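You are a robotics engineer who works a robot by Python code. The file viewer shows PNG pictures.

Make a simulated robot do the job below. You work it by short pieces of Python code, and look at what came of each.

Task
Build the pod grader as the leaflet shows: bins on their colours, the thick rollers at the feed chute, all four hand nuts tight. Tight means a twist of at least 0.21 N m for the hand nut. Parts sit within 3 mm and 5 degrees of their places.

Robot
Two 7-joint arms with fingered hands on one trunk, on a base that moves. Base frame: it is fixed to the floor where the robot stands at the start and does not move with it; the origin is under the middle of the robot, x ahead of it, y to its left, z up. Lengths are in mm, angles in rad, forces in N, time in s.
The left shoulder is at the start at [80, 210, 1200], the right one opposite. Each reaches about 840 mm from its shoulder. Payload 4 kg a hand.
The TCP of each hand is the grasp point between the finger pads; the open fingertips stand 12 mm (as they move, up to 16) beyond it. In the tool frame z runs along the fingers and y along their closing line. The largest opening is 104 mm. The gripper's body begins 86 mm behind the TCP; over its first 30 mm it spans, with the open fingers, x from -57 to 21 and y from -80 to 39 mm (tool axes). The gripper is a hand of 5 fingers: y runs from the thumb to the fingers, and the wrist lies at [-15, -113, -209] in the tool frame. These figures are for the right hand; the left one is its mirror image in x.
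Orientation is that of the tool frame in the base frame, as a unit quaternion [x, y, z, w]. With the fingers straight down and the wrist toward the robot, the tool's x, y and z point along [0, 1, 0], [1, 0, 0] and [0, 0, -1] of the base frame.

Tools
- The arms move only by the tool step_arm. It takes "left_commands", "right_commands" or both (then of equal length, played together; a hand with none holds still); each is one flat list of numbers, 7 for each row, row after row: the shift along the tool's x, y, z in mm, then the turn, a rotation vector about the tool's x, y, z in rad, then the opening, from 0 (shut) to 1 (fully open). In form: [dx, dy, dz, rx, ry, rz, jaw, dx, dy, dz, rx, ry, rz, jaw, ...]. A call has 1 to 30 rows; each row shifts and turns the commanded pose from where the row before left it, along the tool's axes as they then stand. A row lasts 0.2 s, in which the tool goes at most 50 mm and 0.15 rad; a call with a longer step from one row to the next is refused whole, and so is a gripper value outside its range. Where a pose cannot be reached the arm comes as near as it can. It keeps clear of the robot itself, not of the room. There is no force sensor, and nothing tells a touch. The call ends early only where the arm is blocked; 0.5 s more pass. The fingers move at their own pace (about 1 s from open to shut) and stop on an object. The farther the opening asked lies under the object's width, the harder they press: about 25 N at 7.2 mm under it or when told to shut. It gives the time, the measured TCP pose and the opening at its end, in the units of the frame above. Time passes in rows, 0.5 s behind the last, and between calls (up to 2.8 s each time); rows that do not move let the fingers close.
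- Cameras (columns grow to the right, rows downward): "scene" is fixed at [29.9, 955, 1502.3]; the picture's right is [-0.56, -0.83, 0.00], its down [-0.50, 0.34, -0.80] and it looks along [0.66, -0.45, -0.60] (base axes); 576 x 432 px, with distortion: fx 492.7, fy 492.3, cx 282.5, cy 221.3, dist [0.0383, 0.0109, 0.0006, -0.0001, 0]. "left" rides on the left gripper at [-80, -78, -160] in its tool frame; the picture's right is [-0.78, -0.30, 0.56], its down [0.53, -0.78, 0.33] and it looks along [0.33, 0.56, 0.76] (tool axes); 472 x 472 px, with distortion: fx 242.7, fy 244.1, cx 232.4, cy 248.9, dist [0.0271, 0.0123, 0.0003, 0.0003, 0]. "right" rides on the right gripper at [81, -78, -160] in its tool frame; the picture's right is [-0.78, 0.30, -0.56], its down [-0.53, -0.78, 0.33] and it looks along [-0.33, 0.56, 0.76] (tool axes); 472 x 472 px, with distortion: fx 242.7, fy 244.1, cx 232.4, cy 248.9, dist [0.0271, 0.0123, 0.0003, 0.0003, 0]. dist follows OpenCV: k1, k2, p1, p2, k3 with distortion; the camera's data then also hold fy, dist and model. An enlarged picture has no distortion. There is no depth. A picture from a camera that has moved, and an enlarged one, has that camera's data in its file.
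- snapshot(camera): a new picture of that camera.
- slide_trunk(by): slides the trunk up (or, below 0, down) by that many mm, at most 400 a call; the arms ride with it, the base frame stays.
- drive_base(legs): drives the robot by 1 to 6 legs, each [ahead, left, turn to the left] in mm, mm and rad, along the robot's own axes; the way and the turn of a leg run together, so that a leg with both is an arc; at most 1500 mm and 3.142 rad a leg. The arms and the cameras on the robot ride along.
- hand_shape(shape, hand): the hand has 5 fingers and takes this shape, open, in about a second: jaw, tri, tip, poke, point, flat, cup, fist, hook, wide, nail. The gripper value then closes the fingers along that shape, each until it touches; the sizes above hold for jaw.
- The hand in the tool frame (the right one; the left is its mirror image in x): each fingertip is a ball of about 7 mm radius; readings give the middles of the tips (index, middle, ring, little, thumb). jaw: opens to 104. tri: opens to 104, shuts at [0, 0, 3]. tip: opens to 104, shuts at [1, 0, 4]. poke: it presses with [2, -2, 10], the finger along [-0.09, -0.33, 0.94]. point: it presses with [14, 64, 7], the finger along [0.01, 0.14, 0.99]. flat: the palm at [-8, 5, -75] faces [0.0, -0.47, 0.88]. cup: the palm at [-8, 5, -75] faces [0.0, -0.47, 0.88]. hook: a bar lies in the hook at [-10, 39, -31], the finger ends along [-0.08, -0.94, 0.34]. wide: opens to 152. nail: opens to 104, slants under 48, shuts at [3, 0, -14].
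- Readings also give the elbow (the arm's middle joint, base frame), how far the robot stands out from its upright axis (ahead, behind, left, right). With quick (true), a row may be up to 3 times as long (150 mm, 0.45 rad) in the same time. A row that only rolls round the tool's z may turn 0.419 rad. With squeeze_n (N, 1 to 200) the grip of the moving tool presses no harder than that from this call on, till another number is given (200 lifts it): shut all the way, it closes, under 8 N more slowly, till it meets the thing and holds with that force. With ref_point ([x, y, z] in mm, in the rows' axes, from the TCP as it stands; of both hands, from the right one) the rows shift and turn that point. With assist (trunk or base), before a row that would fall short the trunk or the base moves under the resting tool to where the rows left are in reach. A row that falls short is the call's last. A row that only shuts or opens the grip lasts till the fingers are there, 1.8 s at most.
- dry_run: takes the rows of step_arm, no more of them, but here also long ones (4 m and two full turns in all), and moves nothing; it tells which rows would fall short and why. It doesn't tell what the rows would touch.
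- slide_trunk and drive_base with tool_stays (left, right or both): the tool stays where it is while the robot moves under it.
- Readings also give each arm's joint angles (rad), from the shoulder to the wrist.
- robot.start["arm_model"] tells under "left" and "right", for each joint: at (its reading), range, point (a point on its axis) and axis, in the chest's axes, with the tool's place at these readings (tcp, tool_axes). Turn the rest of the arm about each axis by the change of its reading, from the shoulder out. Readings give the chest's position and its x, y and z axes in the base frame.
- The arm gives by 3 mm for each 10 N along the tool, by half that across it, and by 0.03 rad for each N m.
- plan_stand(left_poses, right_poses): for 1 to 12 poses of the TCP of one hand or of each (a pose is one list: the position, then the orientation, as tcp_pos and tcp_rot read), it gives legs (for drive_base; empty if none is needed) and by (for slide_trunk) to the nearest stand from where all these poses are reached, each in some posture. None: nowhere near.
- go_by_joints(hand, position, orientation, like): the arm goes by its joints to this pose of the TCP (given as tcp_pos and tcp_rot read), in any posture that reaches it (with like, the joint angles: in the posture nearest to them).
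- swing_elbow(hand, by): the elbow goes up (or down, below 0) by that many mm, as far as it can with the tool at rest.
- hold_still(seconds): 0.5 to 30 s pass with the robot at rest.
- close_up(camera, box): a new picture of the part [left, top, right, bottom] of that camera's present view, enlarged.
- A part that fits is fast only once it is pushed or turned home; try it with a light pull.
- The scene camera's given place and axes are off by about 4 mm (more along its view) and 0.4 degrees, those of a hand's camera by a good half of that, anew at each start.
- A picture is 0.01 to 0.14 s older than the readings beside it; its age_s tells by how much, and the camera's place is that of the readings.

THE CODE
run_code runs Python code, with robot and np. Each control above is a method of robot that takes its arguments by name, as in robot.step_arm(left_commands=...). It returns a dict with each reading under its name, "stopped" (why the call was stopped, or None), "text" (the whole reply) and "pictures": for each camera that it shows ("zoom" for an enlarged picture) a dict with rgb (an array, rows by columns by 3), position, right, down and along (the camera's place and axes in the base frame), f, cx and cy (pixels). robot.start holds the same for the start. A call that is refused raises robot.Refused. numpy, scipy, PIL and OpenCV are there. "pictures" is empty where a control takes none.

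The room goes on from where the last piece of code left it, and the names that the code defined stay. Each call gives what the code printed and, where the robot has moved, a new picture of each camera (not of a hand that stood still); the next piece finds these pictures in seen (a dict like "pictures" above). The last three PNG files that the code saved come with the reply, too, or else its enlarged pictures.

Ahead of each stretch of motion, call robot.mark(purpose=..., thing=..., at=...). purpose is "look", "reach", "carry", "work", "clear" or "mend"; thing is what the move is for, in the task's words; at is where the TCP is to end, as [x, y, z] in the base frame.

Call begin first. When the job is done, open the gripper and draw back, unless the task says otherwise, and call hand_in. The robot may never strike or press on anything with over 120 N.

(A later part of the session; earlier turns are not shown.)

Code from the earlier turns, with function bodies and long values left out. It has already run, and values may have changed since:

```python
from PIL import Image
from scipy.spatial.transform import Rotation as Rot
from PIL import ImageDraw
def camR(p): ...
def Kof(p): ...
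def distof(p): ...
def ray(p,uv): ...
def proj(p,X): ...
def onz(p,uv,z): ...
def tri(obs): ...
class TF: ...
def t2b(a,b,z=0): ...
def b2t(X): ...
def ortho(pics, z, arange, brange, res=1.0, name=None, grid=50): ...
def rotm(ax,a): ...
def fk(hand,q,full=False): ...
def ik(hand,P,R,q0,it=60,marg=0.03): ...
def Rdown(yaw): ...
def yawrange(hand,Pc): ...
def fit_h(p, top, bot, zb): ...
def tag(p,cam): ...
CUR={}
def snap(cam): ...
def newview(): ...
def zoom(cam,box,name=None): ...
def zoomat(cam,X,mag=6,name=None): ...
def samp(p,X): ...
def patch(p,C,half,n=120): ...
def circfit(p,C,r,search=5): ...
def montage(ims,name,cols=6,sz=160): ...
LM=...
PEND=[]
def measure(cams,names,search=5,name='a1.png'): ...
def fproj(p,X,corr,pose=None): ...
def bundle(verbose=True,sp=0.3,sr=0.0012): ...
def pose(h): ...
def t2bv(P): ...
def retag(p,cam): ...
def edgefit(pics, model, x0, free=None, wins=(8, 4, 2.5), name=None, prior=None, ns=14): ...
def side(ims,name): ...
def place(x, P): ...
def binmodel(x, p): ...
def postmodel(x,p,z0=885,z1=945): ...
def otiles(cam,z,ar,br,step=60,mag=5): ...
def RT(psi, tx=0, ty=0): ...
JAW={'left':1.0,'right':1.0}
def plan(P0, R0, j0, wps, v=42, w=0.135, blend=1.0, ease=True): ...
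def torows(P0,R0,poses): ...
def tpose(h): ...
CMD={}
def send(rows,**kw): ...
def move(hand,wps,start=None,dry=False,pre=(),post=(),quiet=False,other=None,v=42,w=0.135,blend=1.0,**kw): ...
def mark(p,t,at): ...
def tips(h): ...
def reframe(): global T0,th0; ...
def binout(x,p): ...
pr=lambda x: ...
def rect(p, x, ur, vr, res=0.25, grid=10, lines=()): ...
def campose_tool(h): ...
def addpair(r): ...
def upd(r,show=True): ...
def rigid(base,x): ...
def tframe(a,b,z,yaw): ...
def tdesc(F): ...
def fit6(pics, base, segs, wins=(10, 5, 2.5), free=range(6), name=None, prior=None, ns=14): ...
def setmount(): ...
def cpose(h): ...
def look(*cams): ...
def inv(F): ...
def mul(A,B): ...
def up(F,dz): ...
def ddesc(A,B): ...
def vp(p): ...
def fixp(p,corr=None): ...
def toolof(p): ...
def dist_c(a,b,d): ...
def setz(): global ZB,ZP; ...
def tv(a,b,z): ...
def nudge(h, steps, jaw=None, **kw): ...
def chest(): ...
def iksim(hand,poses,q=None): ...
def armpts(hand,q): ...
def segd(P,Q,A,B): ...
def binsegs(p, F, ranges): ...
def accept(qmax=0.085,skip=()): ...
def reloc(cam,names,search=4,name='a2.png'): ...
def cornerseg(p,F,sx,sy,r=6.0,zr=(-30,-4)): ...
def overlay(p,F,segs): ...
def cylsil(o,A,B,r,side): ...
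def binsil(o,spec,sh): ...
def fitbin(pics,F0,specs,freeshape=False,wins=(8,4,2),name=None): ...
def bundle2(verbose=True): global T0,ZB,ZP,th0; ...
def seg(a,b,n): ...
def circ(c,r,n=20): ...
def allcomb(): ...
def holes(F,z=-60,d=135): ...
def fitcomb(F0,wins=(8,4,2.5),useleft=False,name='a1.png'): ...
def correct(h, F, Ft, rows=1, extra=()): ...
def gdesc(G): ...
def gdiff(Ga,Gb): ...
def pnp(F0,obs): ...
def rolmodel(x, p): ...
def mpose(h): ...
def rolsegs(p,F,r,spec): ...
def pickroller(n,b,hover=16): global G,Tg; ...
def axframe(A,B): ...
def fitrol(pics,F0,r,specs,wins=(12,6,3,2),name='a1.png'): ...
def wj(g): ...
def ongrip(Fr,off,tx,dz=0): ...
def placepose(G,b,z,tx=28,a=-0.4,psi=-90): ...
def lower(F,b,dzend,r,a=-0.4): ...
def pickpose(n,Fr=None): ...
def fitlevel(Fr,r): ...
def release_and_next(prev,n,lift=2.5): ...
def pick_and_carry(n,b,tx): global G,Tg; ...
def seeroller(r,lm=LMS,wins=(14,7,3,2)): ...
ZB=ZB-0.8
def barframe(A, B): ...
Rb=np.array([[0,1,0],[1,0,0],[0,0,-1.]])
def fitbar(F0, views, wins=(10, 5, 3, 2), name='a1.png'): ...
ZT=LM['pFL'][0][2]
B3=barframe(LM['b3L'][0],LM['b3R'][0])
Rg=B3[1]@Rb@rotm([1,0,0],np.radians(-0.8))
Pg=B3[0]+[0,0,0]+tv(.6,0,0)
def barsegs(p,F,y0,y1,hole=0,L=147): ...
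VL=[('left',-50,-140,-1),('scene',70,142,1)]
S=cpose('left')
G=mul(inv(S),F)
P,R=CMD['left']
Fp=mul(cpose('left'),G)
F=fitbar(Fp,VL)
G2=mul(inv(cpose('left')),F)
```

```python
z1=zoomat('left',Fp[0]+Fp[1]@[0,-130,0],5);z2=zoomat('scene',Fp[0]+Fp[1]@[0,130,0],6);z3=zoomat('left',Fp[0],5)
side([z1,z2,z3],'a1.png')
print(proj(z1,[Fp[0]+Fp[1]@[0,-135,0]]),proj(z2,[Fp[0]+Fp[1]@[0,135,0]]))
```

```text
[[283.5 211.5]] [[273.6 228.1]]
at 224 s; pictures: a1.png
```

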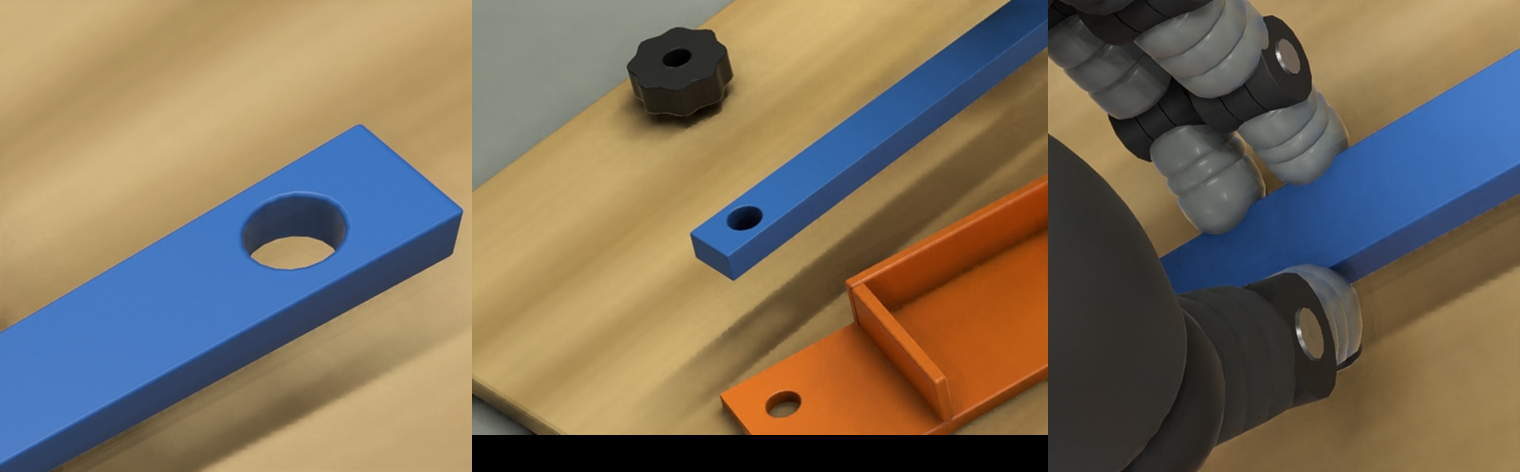

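```python
F1,e=pnp(Fp,[(z1,(0,-135,0),(295,230)),(z1,(8,-148,0),(359,124)),(z1,(-8,-148,0),(463,211)),(z1,(-8,-148,-10),(452,254)),
 (z2,(0,135,0),(273,217)),(z2,(8,148,0),(218,233)),(z2,(-8,148,0),(257,257)),(z2,(-8,148,-10),(262,280)),(z2,(8,148,-10),(223,256))])
print(tdesc(F1),e)
F=fitbar(F1,VL,wins=(5,4,3,2))
G2=mul(inv(cpose('left')),F);print(G2[0],gdiff(G,G2))
```

```text
[203.3 193.5 897.7] yaw -1.49 pitch -0.50 roll 2.03 1.5657433356478805
bar [203.4 193.9 898. ] yaw -1.57 pitch -0.62 roll 1.85 [array([207.1, 329.1, 892.3]), array([199.8,  59.3, 883.6])] 0.09
[ 1.1 -1.8  4.7] ([-0.61, -0.07, 0.44], [-0.48, 1.48, 0.34])
at 224 s; pictures: a1.png
```

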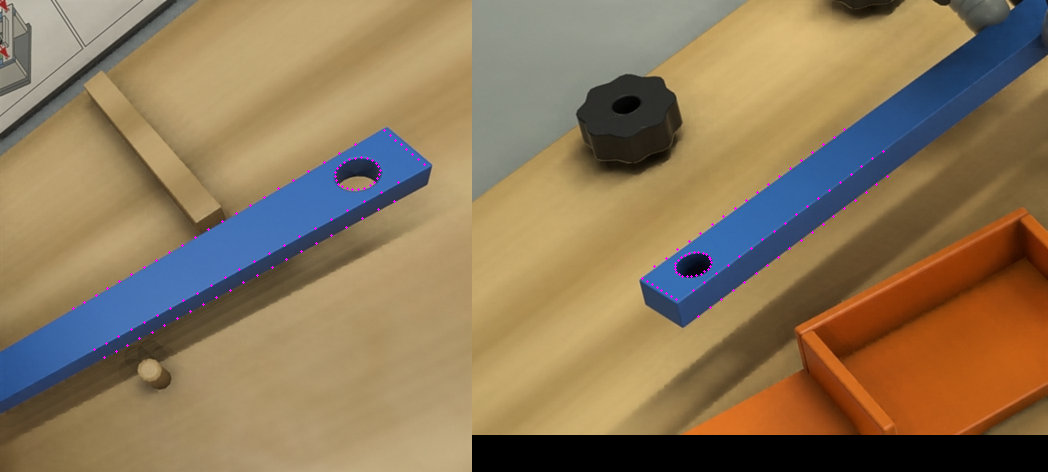

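```python
G=G2
Fh=tframe(-68,0,ZT+10+7,0)
H=mul(Fh,inv(G));print(b2t(H[0]),np.degrees(Rot.from_matrix(RT(0).T@H[1]).as_rotvec()))
P,R=CMD['left']
wps=[(t2b(185,170,965),R,0,25),(t2b(110,95,1005),H[1],0,35),(t2b(-30,20,1003),H[1],0,35),(H[0],H[1],0,20)]
move('left',wps,start=CMD['left'],dry=True)
```

```text
[-66.2  -0.9 984.2] [-0.2 -1.7 -0.6]
left 14 rows: every row is in reach
left fingertips at the last pose, as now bent (base frame): [[555.0, 417.0, 980.0], [549.0, 433.0, 981.0], [529.0, 444.0, 1049.0], [523.0, 454.0, 1053.0], [528.0, 415.0, 981.0]]
at 224 s; pictures: scene
```

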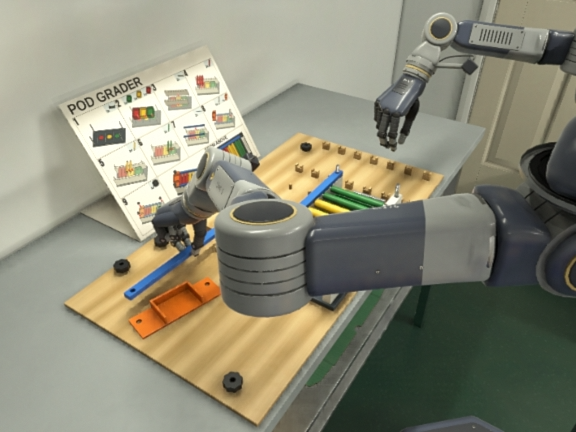

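```python
mark('carry','blue bar',H[0])
wps=[(t2b(185,170,965),R,0,22),(t2b(110,95,1005),H[1],0,30),(t2b(-30,20,1003),H[1],0,30),(H[0],H[1],0,18)]
move('left',wps,start=CMD['left'])
print(tips('left'))
look('left','scene','right')
side([CUR['left'],CUR['scene'],CUR['right']],'a0.png')
```

```text
left [-65.9  -1.6 983.4] psi 0.45 tilt [0.0, -1.24] gap 0.0 q [0.22, 1.78, -1.72, 2.1, 1.06, -1.54, 1.96] t 227.6 | off [ 0.3 -0.7 -0.8] [0.23, 0.46, 0.12]
[[ -8.3   1.2   4.5]
 [  8.9   2.4   3.3]
 [ 25.1  -5.2 -64.3]
 [ 36.8  -6.3 -70.9]
 [  0.   -3.6   1.8]]
at 228 s; pictures: scene, left, a0.png
```

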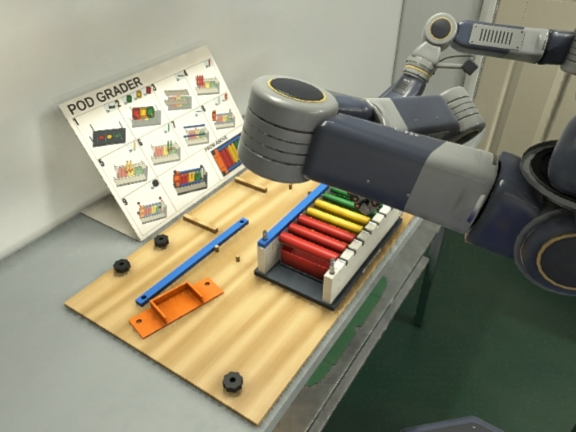

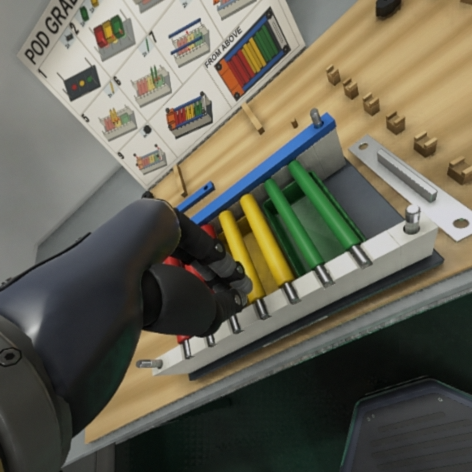

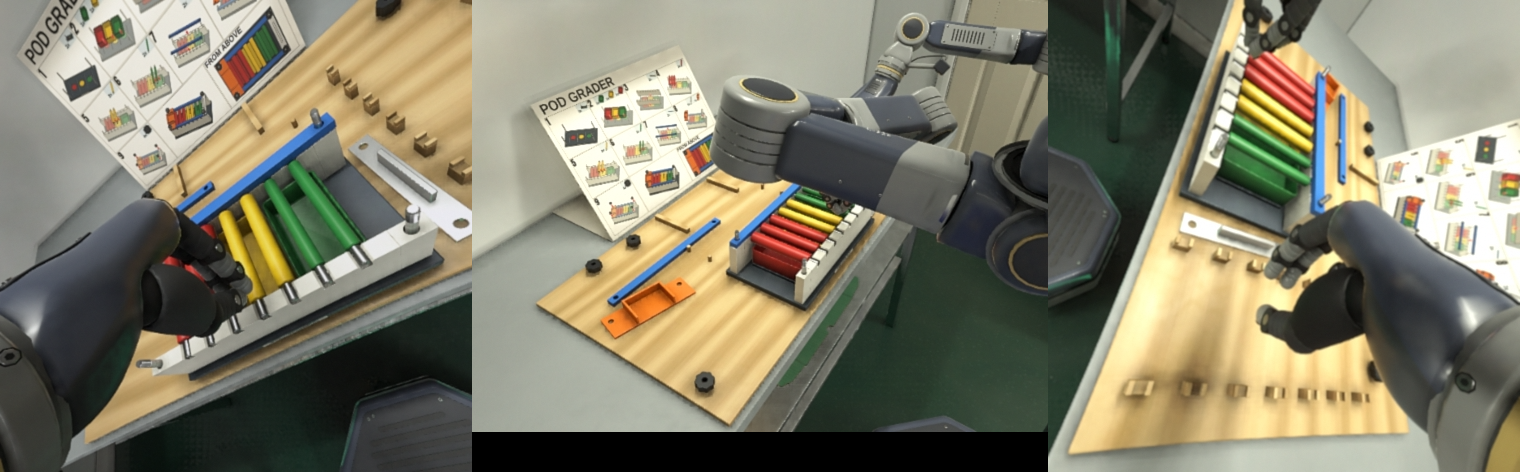

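```python
z1=zoom('scene',[120,200,264,308]);z2=zoom('scene',[120,265,216,337]);z3=zoom('scene',[190,205,286,277])
side([z1,z2,z3],'a1.png')
z4=zoom('right',[235,60,353,178]);z5=zoom('left',[150,160,244,254]);z6=zoom('right',[235,140,353,258])
side([z4,z5,z6],'a2.png')
```

```text
at 228 s; pictures: a1.png, a2.png
```

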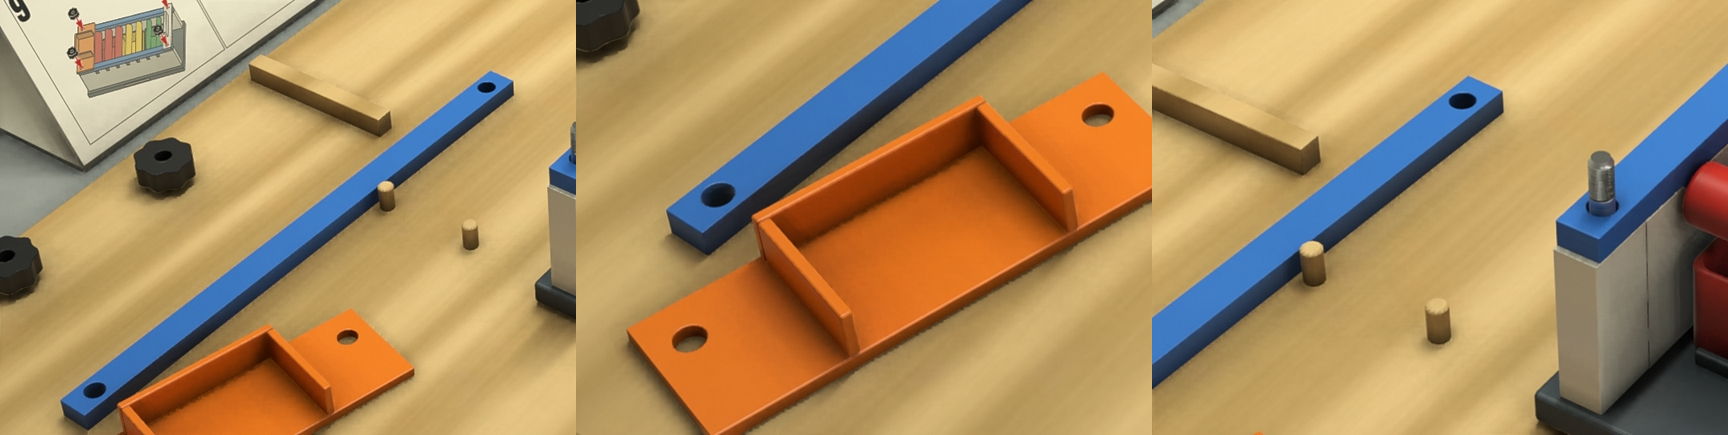

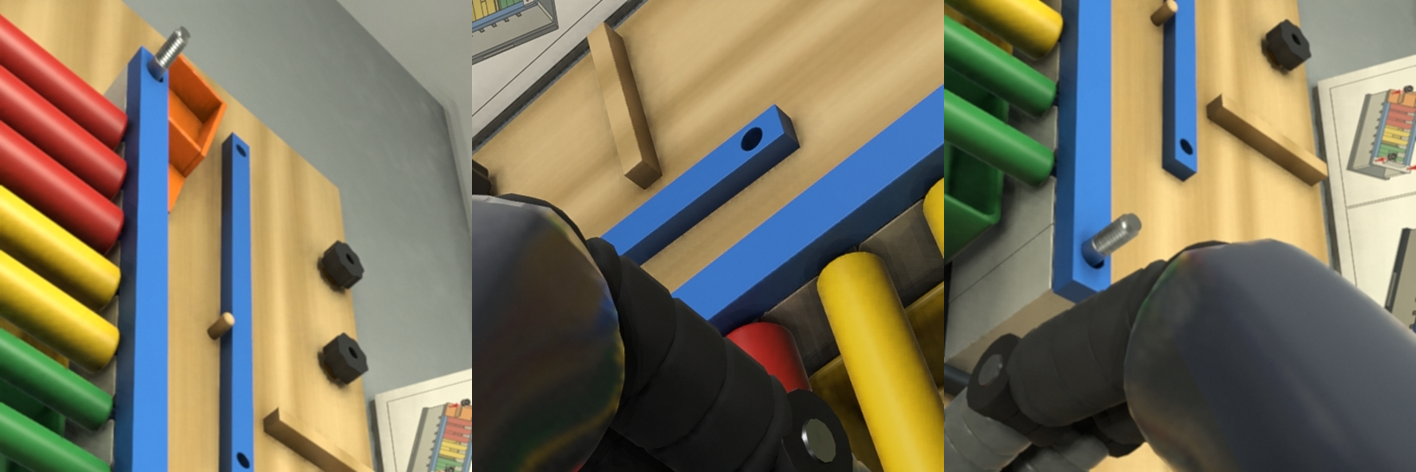

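```python
look('left','scene','right')
z1=zoom('scene',[120,265,216,337]);z3=zoom('scene',[190,205,286,277])
A=onz(fixp(z1),(717-576,195),ZB+10);B=onz(fixp(z3),(1462-1152,101),ZB+10)
print(b2t(A),b2t(B),np.linalg.norm(A-B))
F0=barframe(A,B)
F=fitbar(F0,[('scene',40,142,1),('scene',-80,-142,-1)],wins=(5,4,3,2))
measure(['scene'],['chL','chR','k1','k2','k3'],search=5,name='a2.png')
```

```text
[207.9 310.4 869. ] [196.9  40.6 869. ] 269.9731966145361
bar [218.8 160.9 849.8] yaw -4.39 pitch -1.07 roll -2.42 [array([229.4, 294.9, 834.1]), array([208.6,  26. , 845.5])] 0.08
at 228 s; pictures: a1.png, a2.png
```

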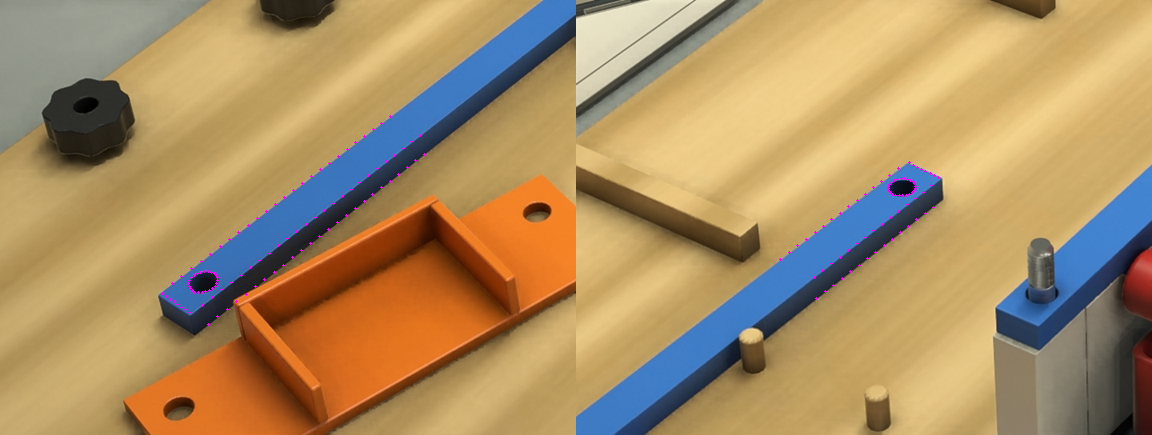

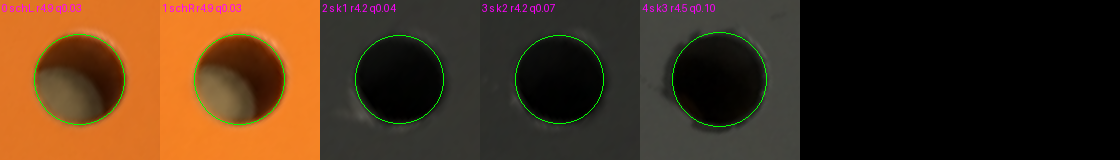

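```python
for d in PEND: print(d['nm'],(b2t(d['c'])-b2t(LM[d['nm']][0])).round(1))
FB=F0;print(tdesc(FB))
Pg=FB[0].copy();Rg=RT(-2.3)
mark('mend','blue bar',[Pg[0],Pg[1],ZB+30])
upd(robot.hand_shape(shape='nail',hand='left'));JAW['left']=1
move('left',[(t2b(60,85,1010),Rg,0.6),(t2b(185,165,965),Rg,wj(30)),(np.r_[Pg[:2],ZB+30],Rg,wj(28),25)],start=CMD['left'])
print(tips('left'))
look('left','scene')
z1=zoomat('left',pose('left')[0],4);z2=zoomat('scene',pose('left')[0],6);side([z1,z2],'a1.png')
```

```text
chL [0.3 0.2 0. ]
chR [0.2 0.2 0. ]
k1 [ 0. -0.  0.]
k2 [ 0.  -0.1  0. ]
k3 [-0.2  0.5  0. ]
[202.4 175.5 869. ] yaw -2.33 pitch 0.00 roll 0.00
left [202.2 173.2 889.8] psi -2.60 tilt [0.13, 0.19] gap 29.2 q [0.59, 1.52, -1.86, 1.26, 1.09, -0.81, 0.92] t 231.5 | off [-0.2 -2.3  0.8] [0.13, 0.19, 0.3]
[[ -2.5  20.8 -14.3]
 [  8.8  -4.4 -47.2]
 [ 25.3  -7.5 -55.3]
 [ 36.9  -8.7 -60.9]
 [ -2.4 -21.5 -14.8]]
at 231 s; pictures: scene, left, a1.png
```

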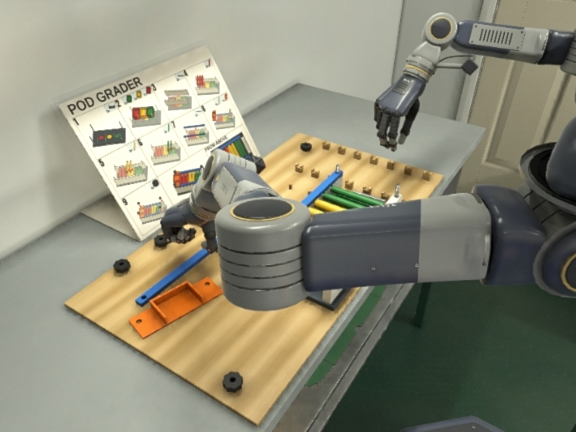

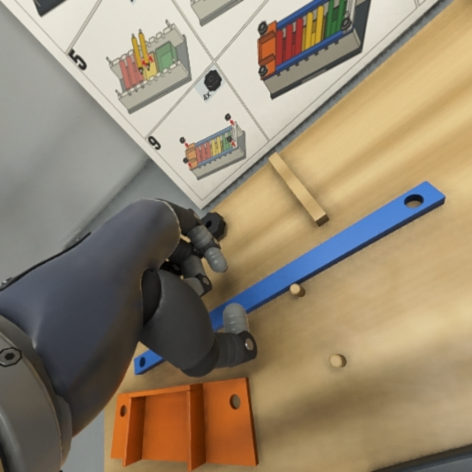

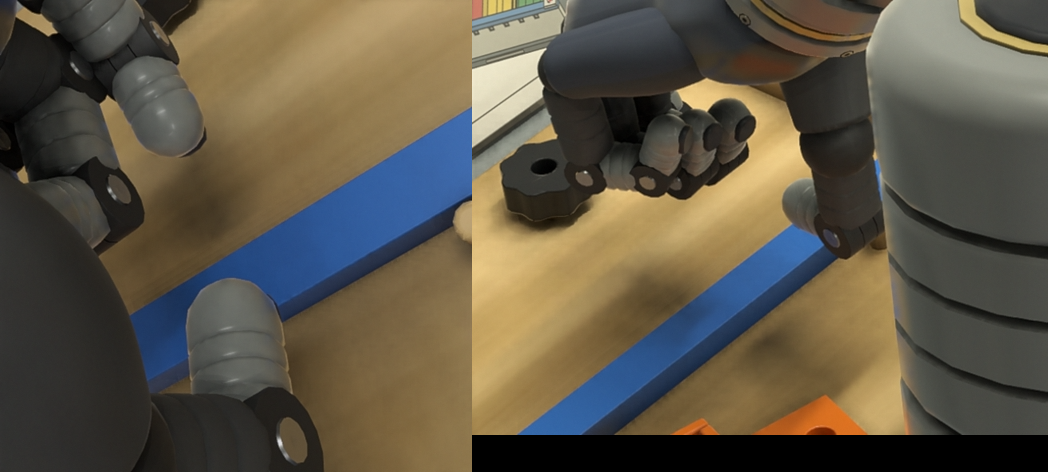

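```python
reloc('left',['chL','chR'],search=4)
C=cpose('left');print(b2t(C[0]),b2t(pose('left')[0]))
T=tips('left');ims=[]
for cam in('left','scene'):
    for i in(0,4):
        X=C[0]+C[1]@T[i];u,v=proj(fixp(CUR[cam]),X)[0];w=20 if cam=='left' else 14
        p=zoom(cam,[u-w,v-w,u+w,v+w]);im=Image.fromarray(p['rgb'].astype(np.uint8));d=ImageDraw.Draw(im)
        uu,vv=proj(fixp(p),X)[0];r=7*p['f']/np.linalg.norm(X-p['position']);d.ellipse([uu-r,vv-r,uu+r,vv+r],outline=(0,255,0));ims.append(im)
side(ims,'a1.png')
Fm=fitbar(FB,VL,wins=(6,4,3,2),name='a3.png');print(mul(inv(C),Fm)[0])
```

```text
reloc left ['chL', 'chR'] [0.2 0.  0.1]
[202.  173.4 890.1] [202.2 173.2 889.8]
bar [203.4 174.4 867.5] yaw -2.42 pitch -0.08 roll 0.07 [array([209.1, 309.3, 857.7]), array([197.7,  39.6, 857.4])] 0.08
[ 1.1  1.4 22.6]
at 231 s; pictures: a2.png, a1.png, a3.png
```

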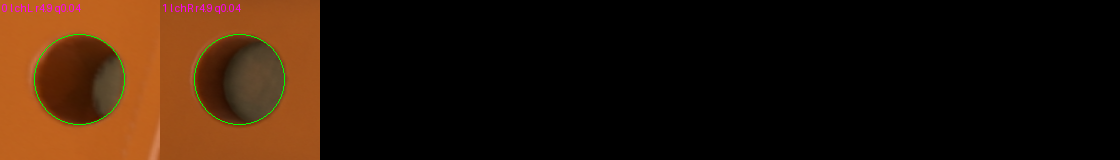

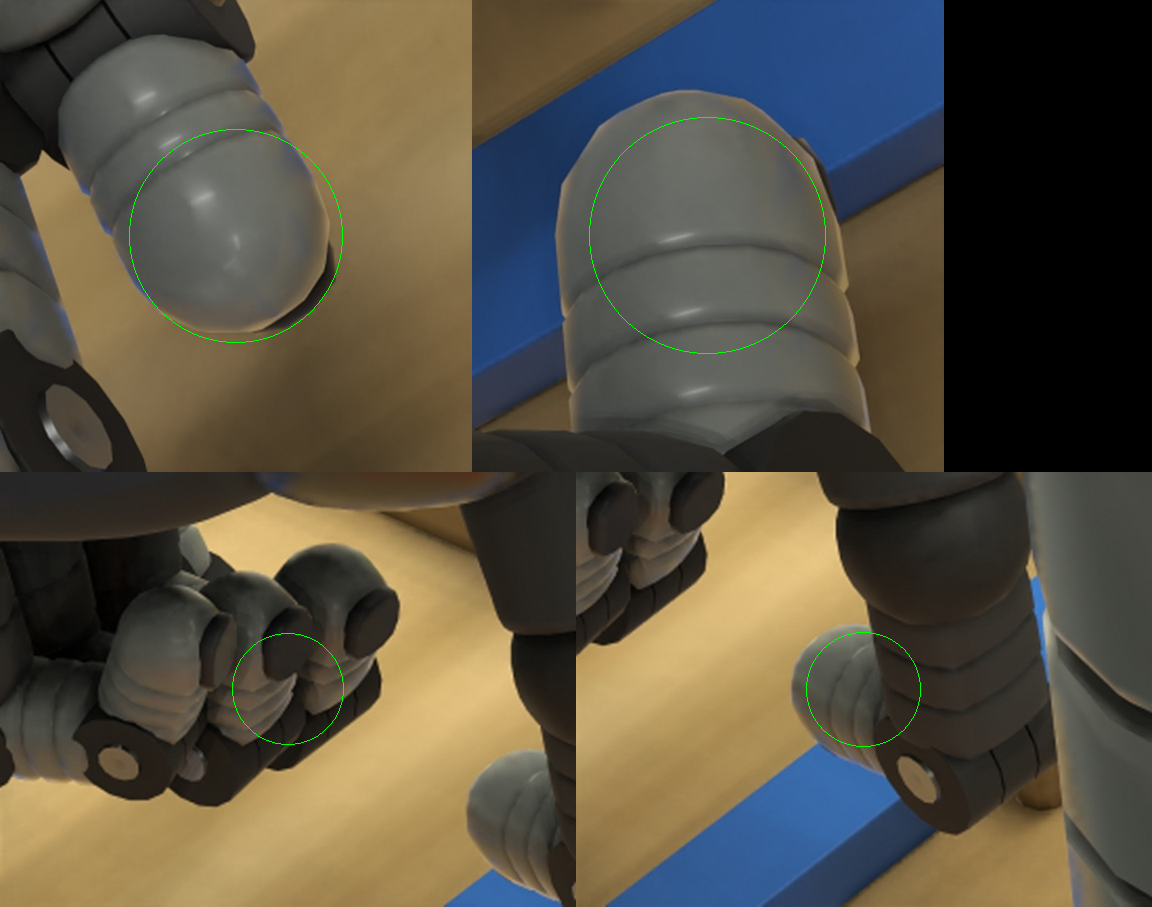

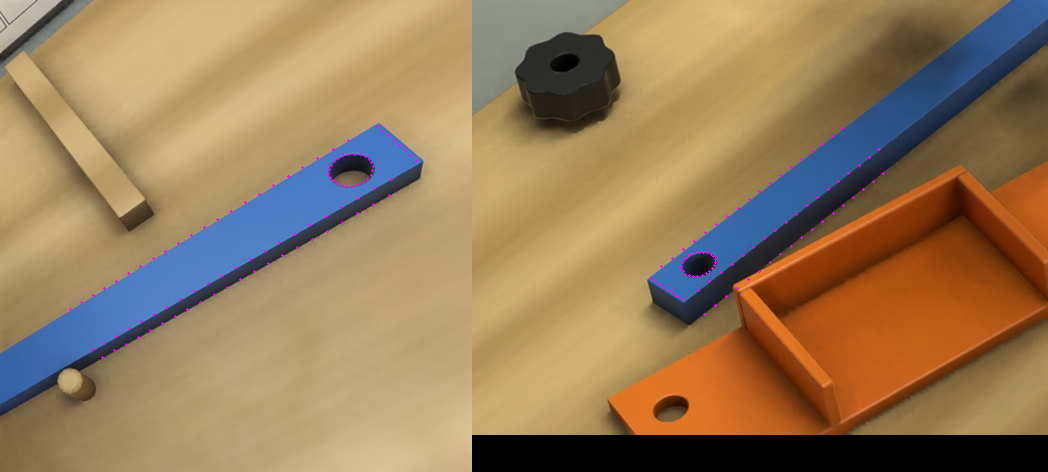

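```python
mark('mend','blue bar',t2b(203.2,177.9,852))
nudge('left',[(1.0,4.3,-14,0),(0,0,-12,0),(0,0,-8,0),(0,0,-4,0)])
print(tips('left'))
look('left','scene');reloc('left',['chL','chR'],search=4)
C=cpose('left');print(b2t(C[0]),b2t(pose('left')[0]))
T=tips('left');print('tips',b2t(C[0]+C[1]@T[0]),b2t(C[0]+C[1]@T[4]))
z1=zoomat('left',C[0]+[0,0,12],4);z2=zoomat('scene',C[0]+[0,0,12],6);side([z1,z2],'a1.png')
```

```text
left [204.3 179.2 851.3] psi -2.60 tilt [-0.09, 0.07] gap 28.7 q [0.57, 1.44, -1.91, 1.2, 1.03, -0.74, 0.93] t 232.8 | off [ 0.9 -0.6  0.3]
[[ -3.7  20.5 -14. ]
 [  8.8  -4.4 -47.2]
 [ 24.9  -7.3 -56.5]
 [ 36.9  -8.4 -62.1]
 [ -2.4 -21.5 -14.8]]
reloc left ['chR'] [ 0.3 -0.1 -0.2]
[204.9 178.4 851.5] [204.3 179.2 851.3]
tips [225.2 173.8 865.5] [183.3 176.9 866.2]
at 233 s; pictures: scene, left, a2.png, a1.png
```

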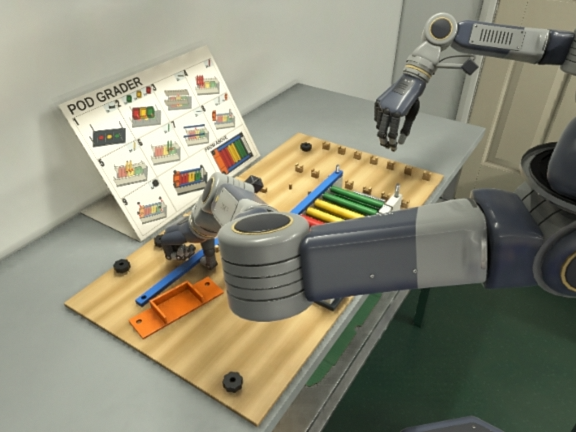

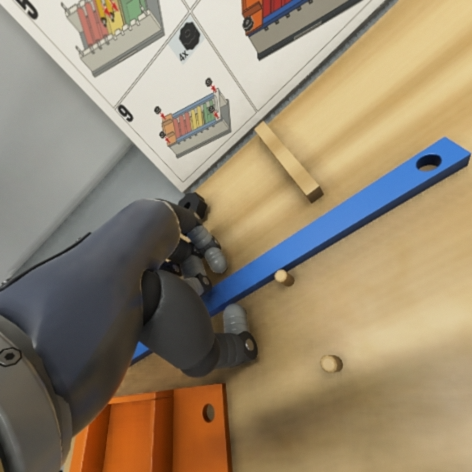

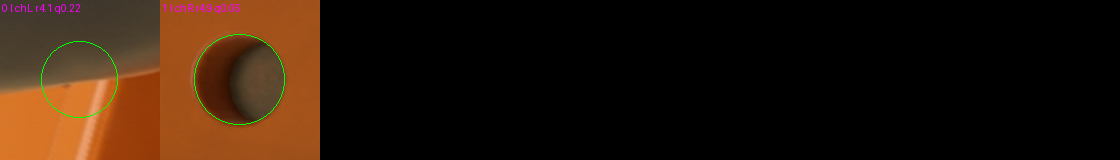

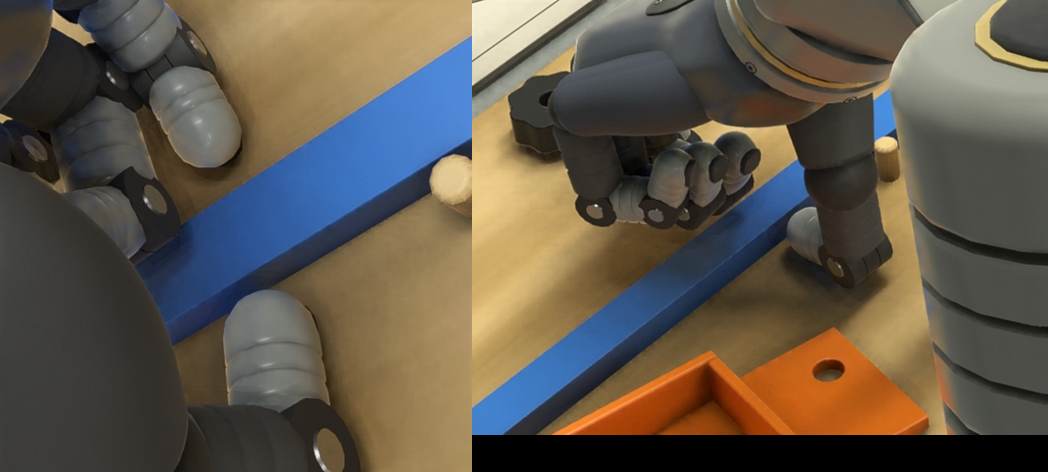

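```python
nudge('left',[(-1.2,0,-1.5,0),(0,0,0,0,0)],squeeze_n=5)
print(tips('left'))
look('left','scene')
C=cpose('left');z1=zoomat('left',C[0]+[0,0,12],4);z2=zoomat('scene',C[0]+[0,0,12],6)
nudge('left',[(0,0,8,0),(0,0,8,0),(0,0,8,0),(0,0,8,0)])
print(tips('left'))
look('left','scene')
C=cpose('left');z3=zoomat('left',C[0]+[0,0,12],4);z4=zoomat('scene',C[0]+[0,0,12],6)
side([z1,z2,z3,z4],'a1.png')
```

```text
left [204.3 178.8 851.8] psi -2.60 tilt [-0.09, 0.07] gap 19.2 q [0.57, 1.44, -1.91, 1.2, 1.02, -0.74, 0.94] t 233.7 | off [ 2.1 -0.9  2.3]
[[ -3.2  14.7 -14.7]
 [  8.8  -4.4 -47.2]
 [ 24.9  -7.3 -56.5]
 [ 36.9  -8.4 -62.1]
 [ -1.4 -16.8 -14.8]]
left [203.6 178.6 881.6] psi -2.45 tilt [0.07, 0.09] gap 11.5 q [0.6, 1.5, -1.86, 1.25, 1.07, -0.8, 0.91] t 235.0 | off [ 1.3 -1.2  0.1]
[[ -2.6  12.  -12.5]
 [  9.1  -4.  -56.2]
 [ 24.9  -6.4 -62.2]
 [ 36.2  -7.6 -68.7]
 [ -3.3 -14.6 -15. ]]
at 235 s; pictures: scene, left, a1.png
```

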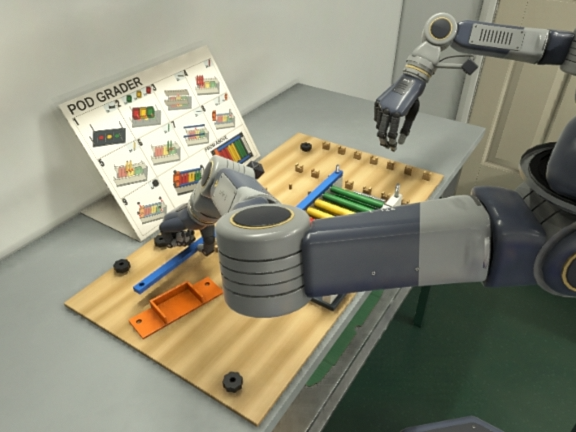

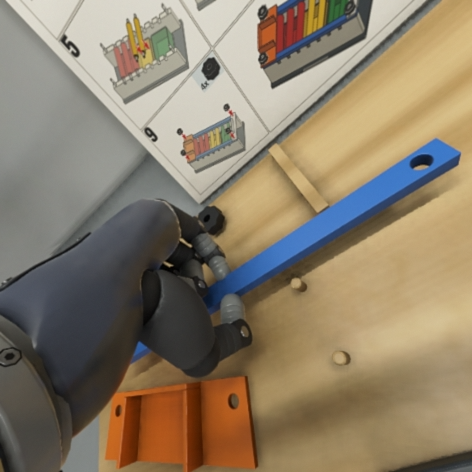

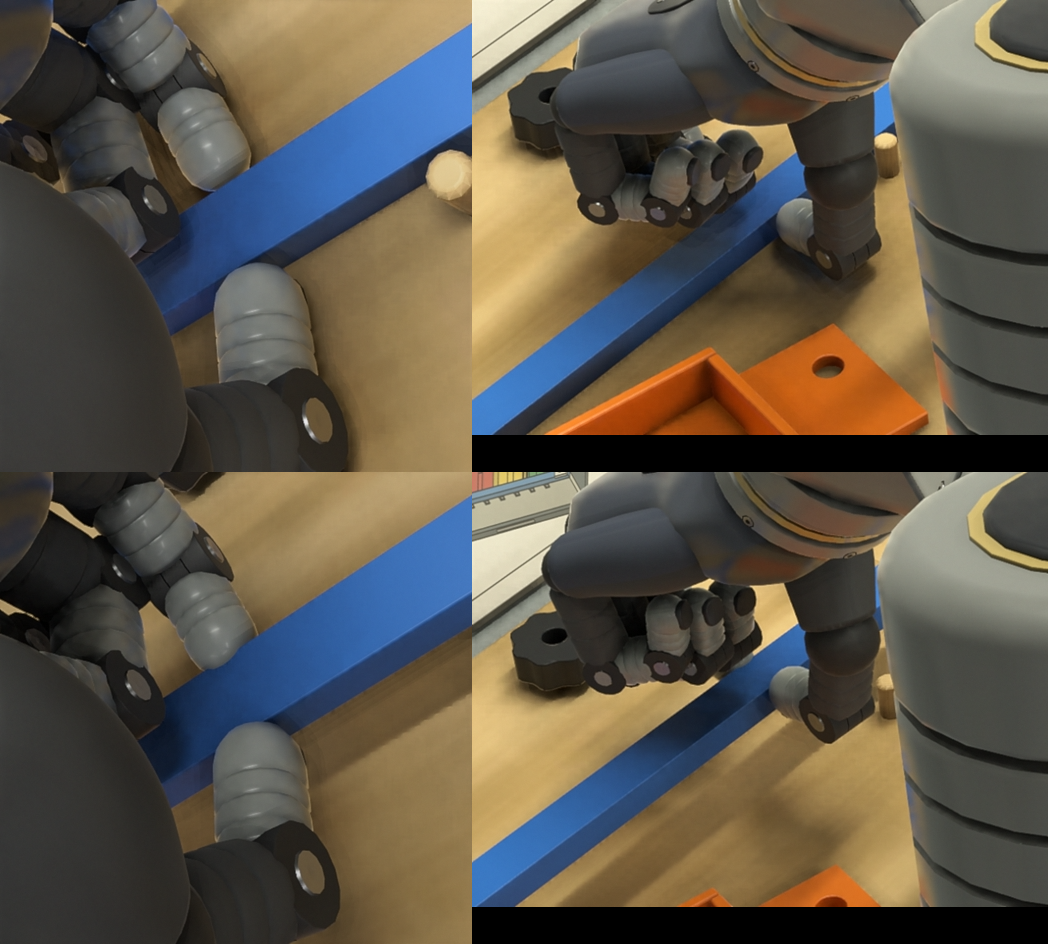

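```python
reloc('left',['chL','chR'],search=4)
C=cpose('left')
Fp=(FB[0]+[0,0,28],FB[1])
z1=zoomat('left',Fp[0]+Fp[1]@[0,-130,0],5);z2=zoomat('scene',Fp[0]+Fp[1]@[0,130,0],6)
side([z1,z2],'a1.png')
```

```text
reloc left ['chL', 'chR'] [ 0.8 -0.2 -0. ]
at 235 s; pictures: a2.png, a1.png
```

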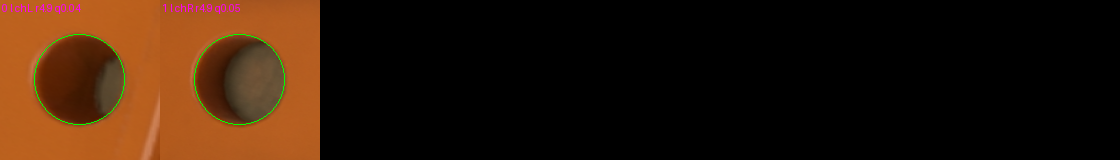

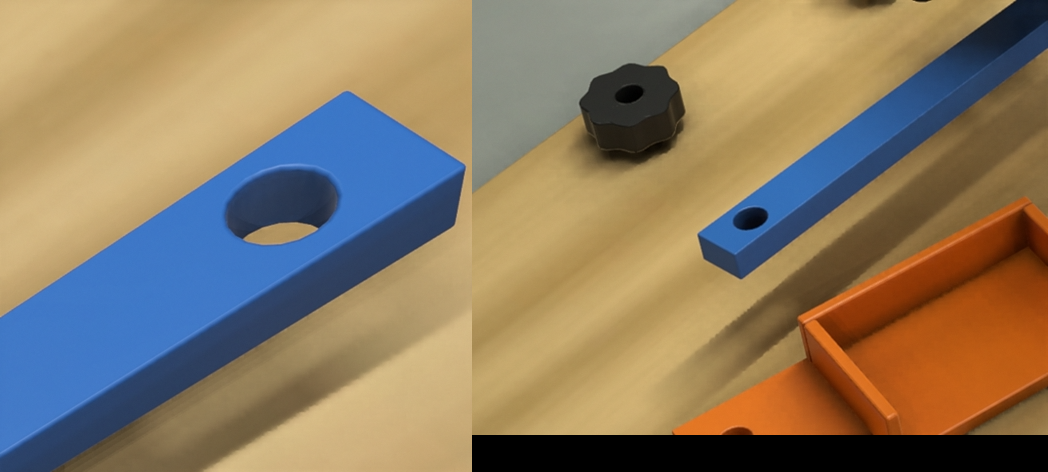

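```python
F1,e=pnp(Fp,[(z1,(0,-135,0),(282,205)),(z1,(8,-148,0),(347,91)),(z1,(-8,-148,0),(466,165)),(z1,(-8,-148,-10),(455,224)),
 (z2,(0,135,0),(278,218)),(z2,(8,148,0),(226,235)),(z2,(-8,148,0),(264,254)),(z2,(-8,148,-10),(270,279)),(z2,(8,148,-10),(231,258))])
print(tdesc(F1),e)
F=fitbar(F1,VL,wins=(5,4,3,2))
G=mul(inv(cpose('left')),F);print(G[0],np.degrees(Rot.from_matrix(G[1]@Rb).as_rotvec()))
T=tips('left');print('tips in bar frame',[(inv(G)[0]+inv(G)[1]@T[i]).round(1) for i in(0,4)])
```

```text
[204.9 172.6 894.1] yaw -1.40 pitch 3.08 roll 1.77 1.9151133892244445
bar [203.7 173.9 896.1] yaw -1.45 pitch 2.05 roll 1.62 [array([206.8, 309. , 889.9]), array([199.8,  39.2, 882.3])] 0.08
[ -4.3   1.8 -14.7] [ 2.1  1.5 -1.1]
tips in bar frame [array([10.3,  1.5, -1.8]), array([-16.4,   1.3,  -0.3])]
at 235 s; pictures: a1.png
```

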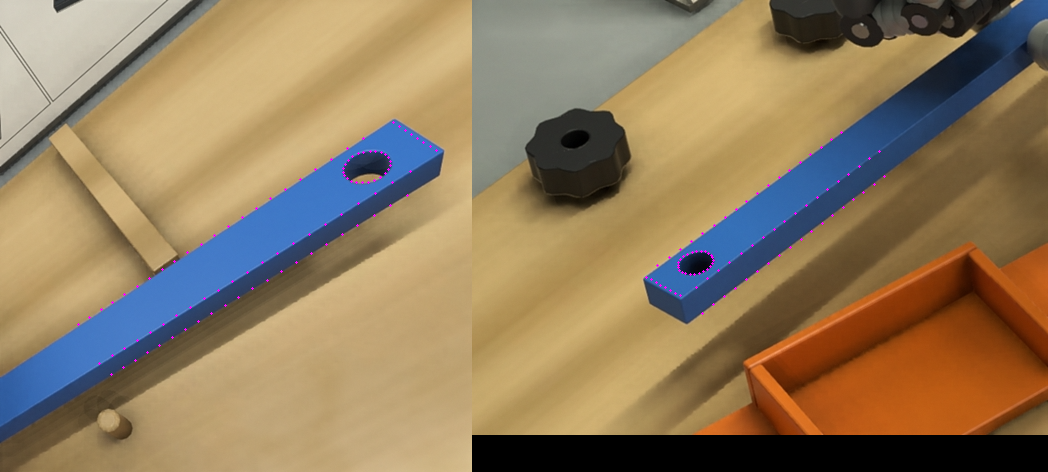

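```python
box=[380,115,472,207]
za=zoom('left',box);Ta=tips('left')
upd(robot.hold_still(seconds=1.5));look('left','scene')
zb=zoom('left',box);print(tips('left')-Ta,tpose('left'))
F=fitbar(F,VL,wins=(5,4,3,2),name='a2.png')
G2=mul(inv(cpose('left')),F);print(gdiff(G,G2))
side([za,zb,Image.fromarray((za['rgb']/2+zb['rgb']/2).astype(np.uint8))],'a1.png')
```

```text
[[ 0.   0.   0. ]
 [ 0.4  0.1 -1. ]
 [-0.4  0.6 -2.5]
 [ 0.4  0.9 -0.4]
 [ 0.   0.   0. ]] left [203.7 178.7 881.3] psi -2.45 tilt [0.16, 0.03] gap 11.5 q [0.6, 1.5, -1.86, 1.25, 1.07, -0.8, 0.91] t 236.5
bar [202.5 174.6 896.8] yaw -1.43 pitch 2.38 roll 1.86 [array([205.7, 309.9, 891.2]), array([198.6,  40.1, 882.5])] 0.09
([0.26, -0.36, -1.01], [0.24, 0.22, 0.02])
at 236 s; pictures: scene, a2.png, a1.png
```

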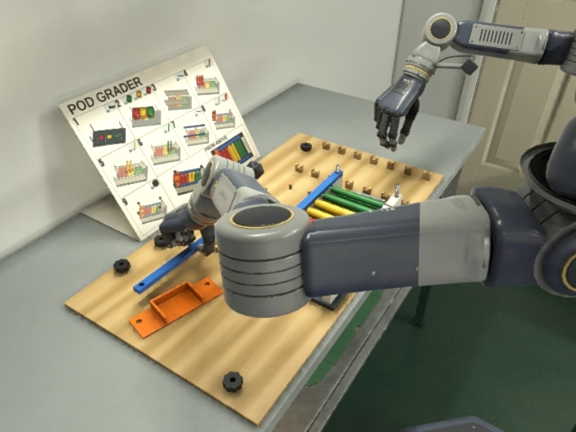

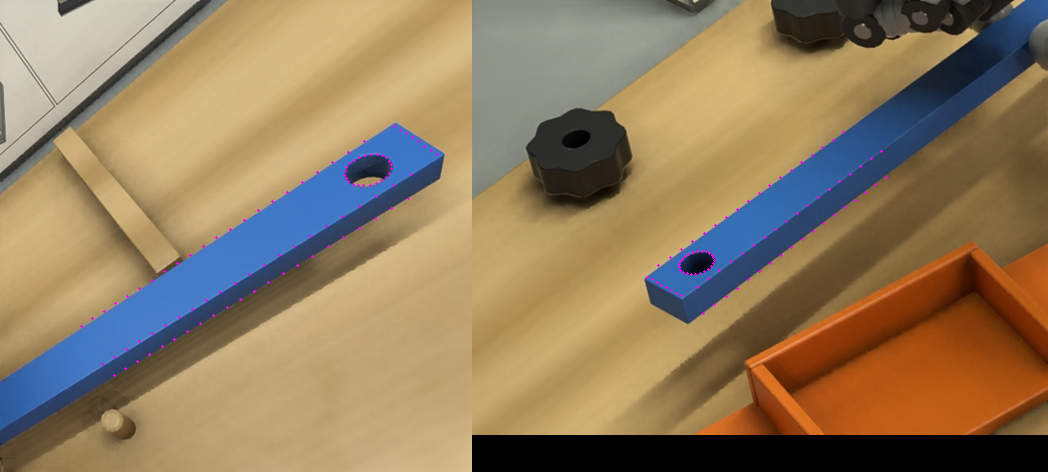

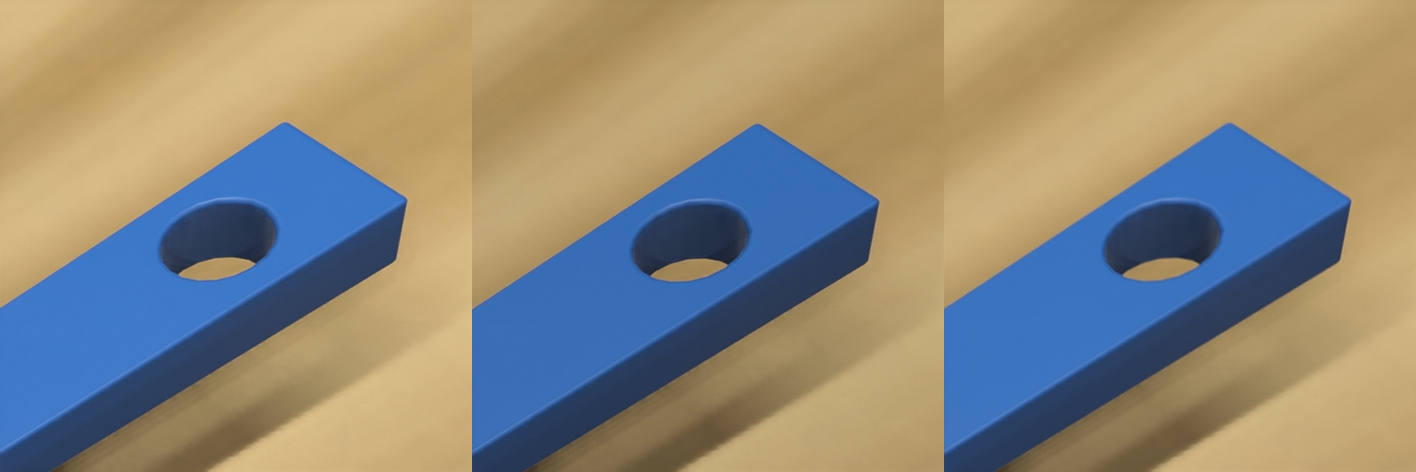

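```python
G=((G[0]+G2[0])/2+np.array([0.7,-0.7,-1.0]),G2[1])
Fh=tframe(-68,0,ZT+10+8,0)
H=mul(Fh,inv(G));print(b2t(H[0]),np.degrees(Rot.from_matrix(RT(0).T@H[1]).as_rotvec()))
P,R=CMD['left']
mark('carry','blue bar',H[0])
wps=[(t2b(190,160,945),R,0,22),(t2b(115,95,987),H[1],0,30),(t2b(-30,20,986),H[1],0,30),(H[0],H[1],0,18)]
move('left',wps,start=CMD['left'])
print(tips('left'))
look('left','scene','right')
zc=zoom('left',box)
side([CUR['left'],CUR['scene'],CUR['right']],'a0.png');side([zb,zc],'a1.png')
```

```text
[-68.2   3.  964.2] [-2.3 -1.7  1. ]
left [-69.1   2.6 964. ] psi -1.24 tilt [-2.14, -1.31] gap 11.5 q [0.22, 1.69, -1.79, 2.14, 0.9, -1.56, 1.98] t 240.0 | off [-0.9 -0.4 -0.2] [0.2, 0.39, 0.17]
[[ -3.6  12.3 -14.6]
 [  9.5  -3.9 -57.2]
 [ 24.5  -4.3 -63.9]
 [ 36.6  -6.7 -69.1]
 [ -1.8 -15.1 -15. ]]
at 240 s; pictures: scene, left, a0.png, a1.png
```

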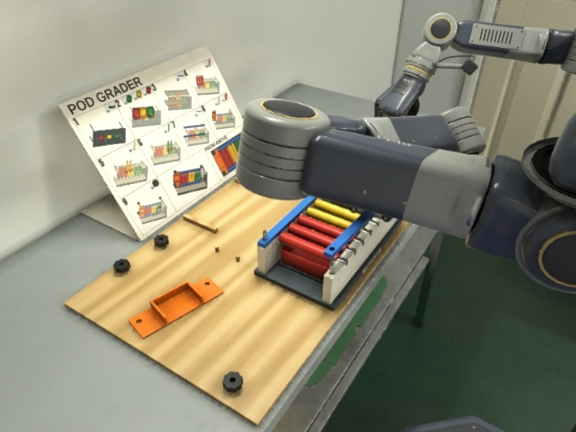

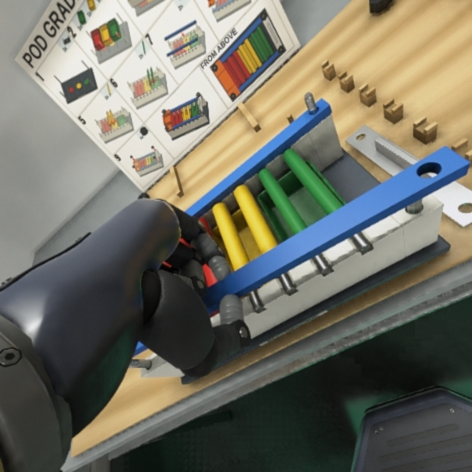

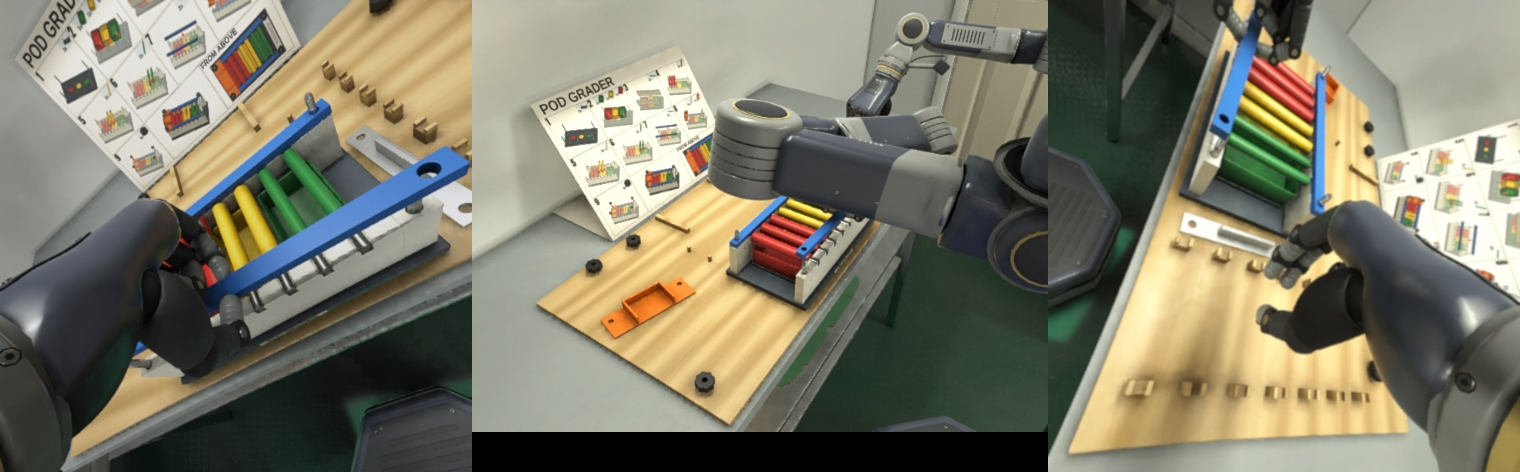

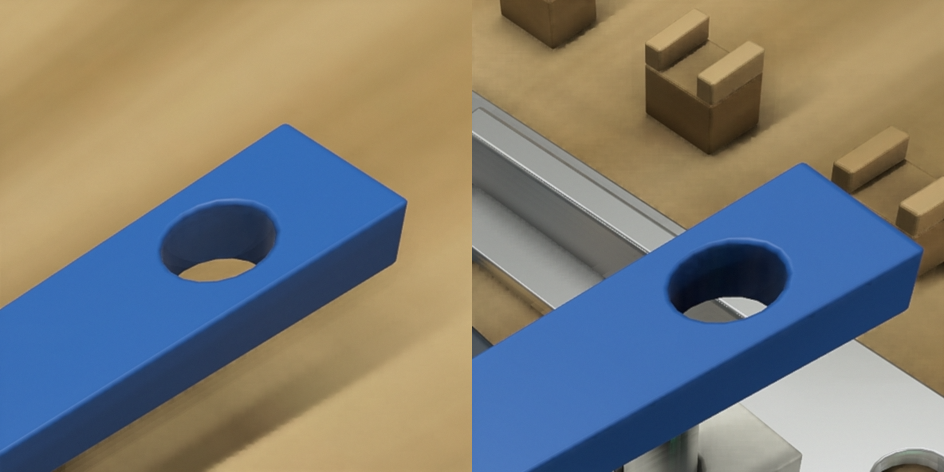

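```python
reloc('left',['pFR','eF'],search=3,name='a2.png')
reloc('right',['eN','pNR','pFR'],search=3,name='a3.png')
Fp=mul(cpose('left'),G);print(tdesc(Fp))
z1=zoomat('left',Fp[0]+Fp[1]@[0,-130,-8],4);z2=zoomat('scene',Fp[0]+Fp[1]@[0,130,-8],6);z3=zoomat('right',Fp[0]+Fp[1]@[0,-130,-8],6)
side([z1,z2,z3],'a1.png')
```

```text
reloc left ['pFR', 'eF'] [ 0.2 -0.4  0.6]
reloc right ['eN', 'pFR'] [ 0.4 -0.  -0. ]
[-69.   -1.4 980.2] yaw -0.26 pitch 0.12 roll 0.25
at 240 s; pictures: a2.png, a3.png, a1.png
```

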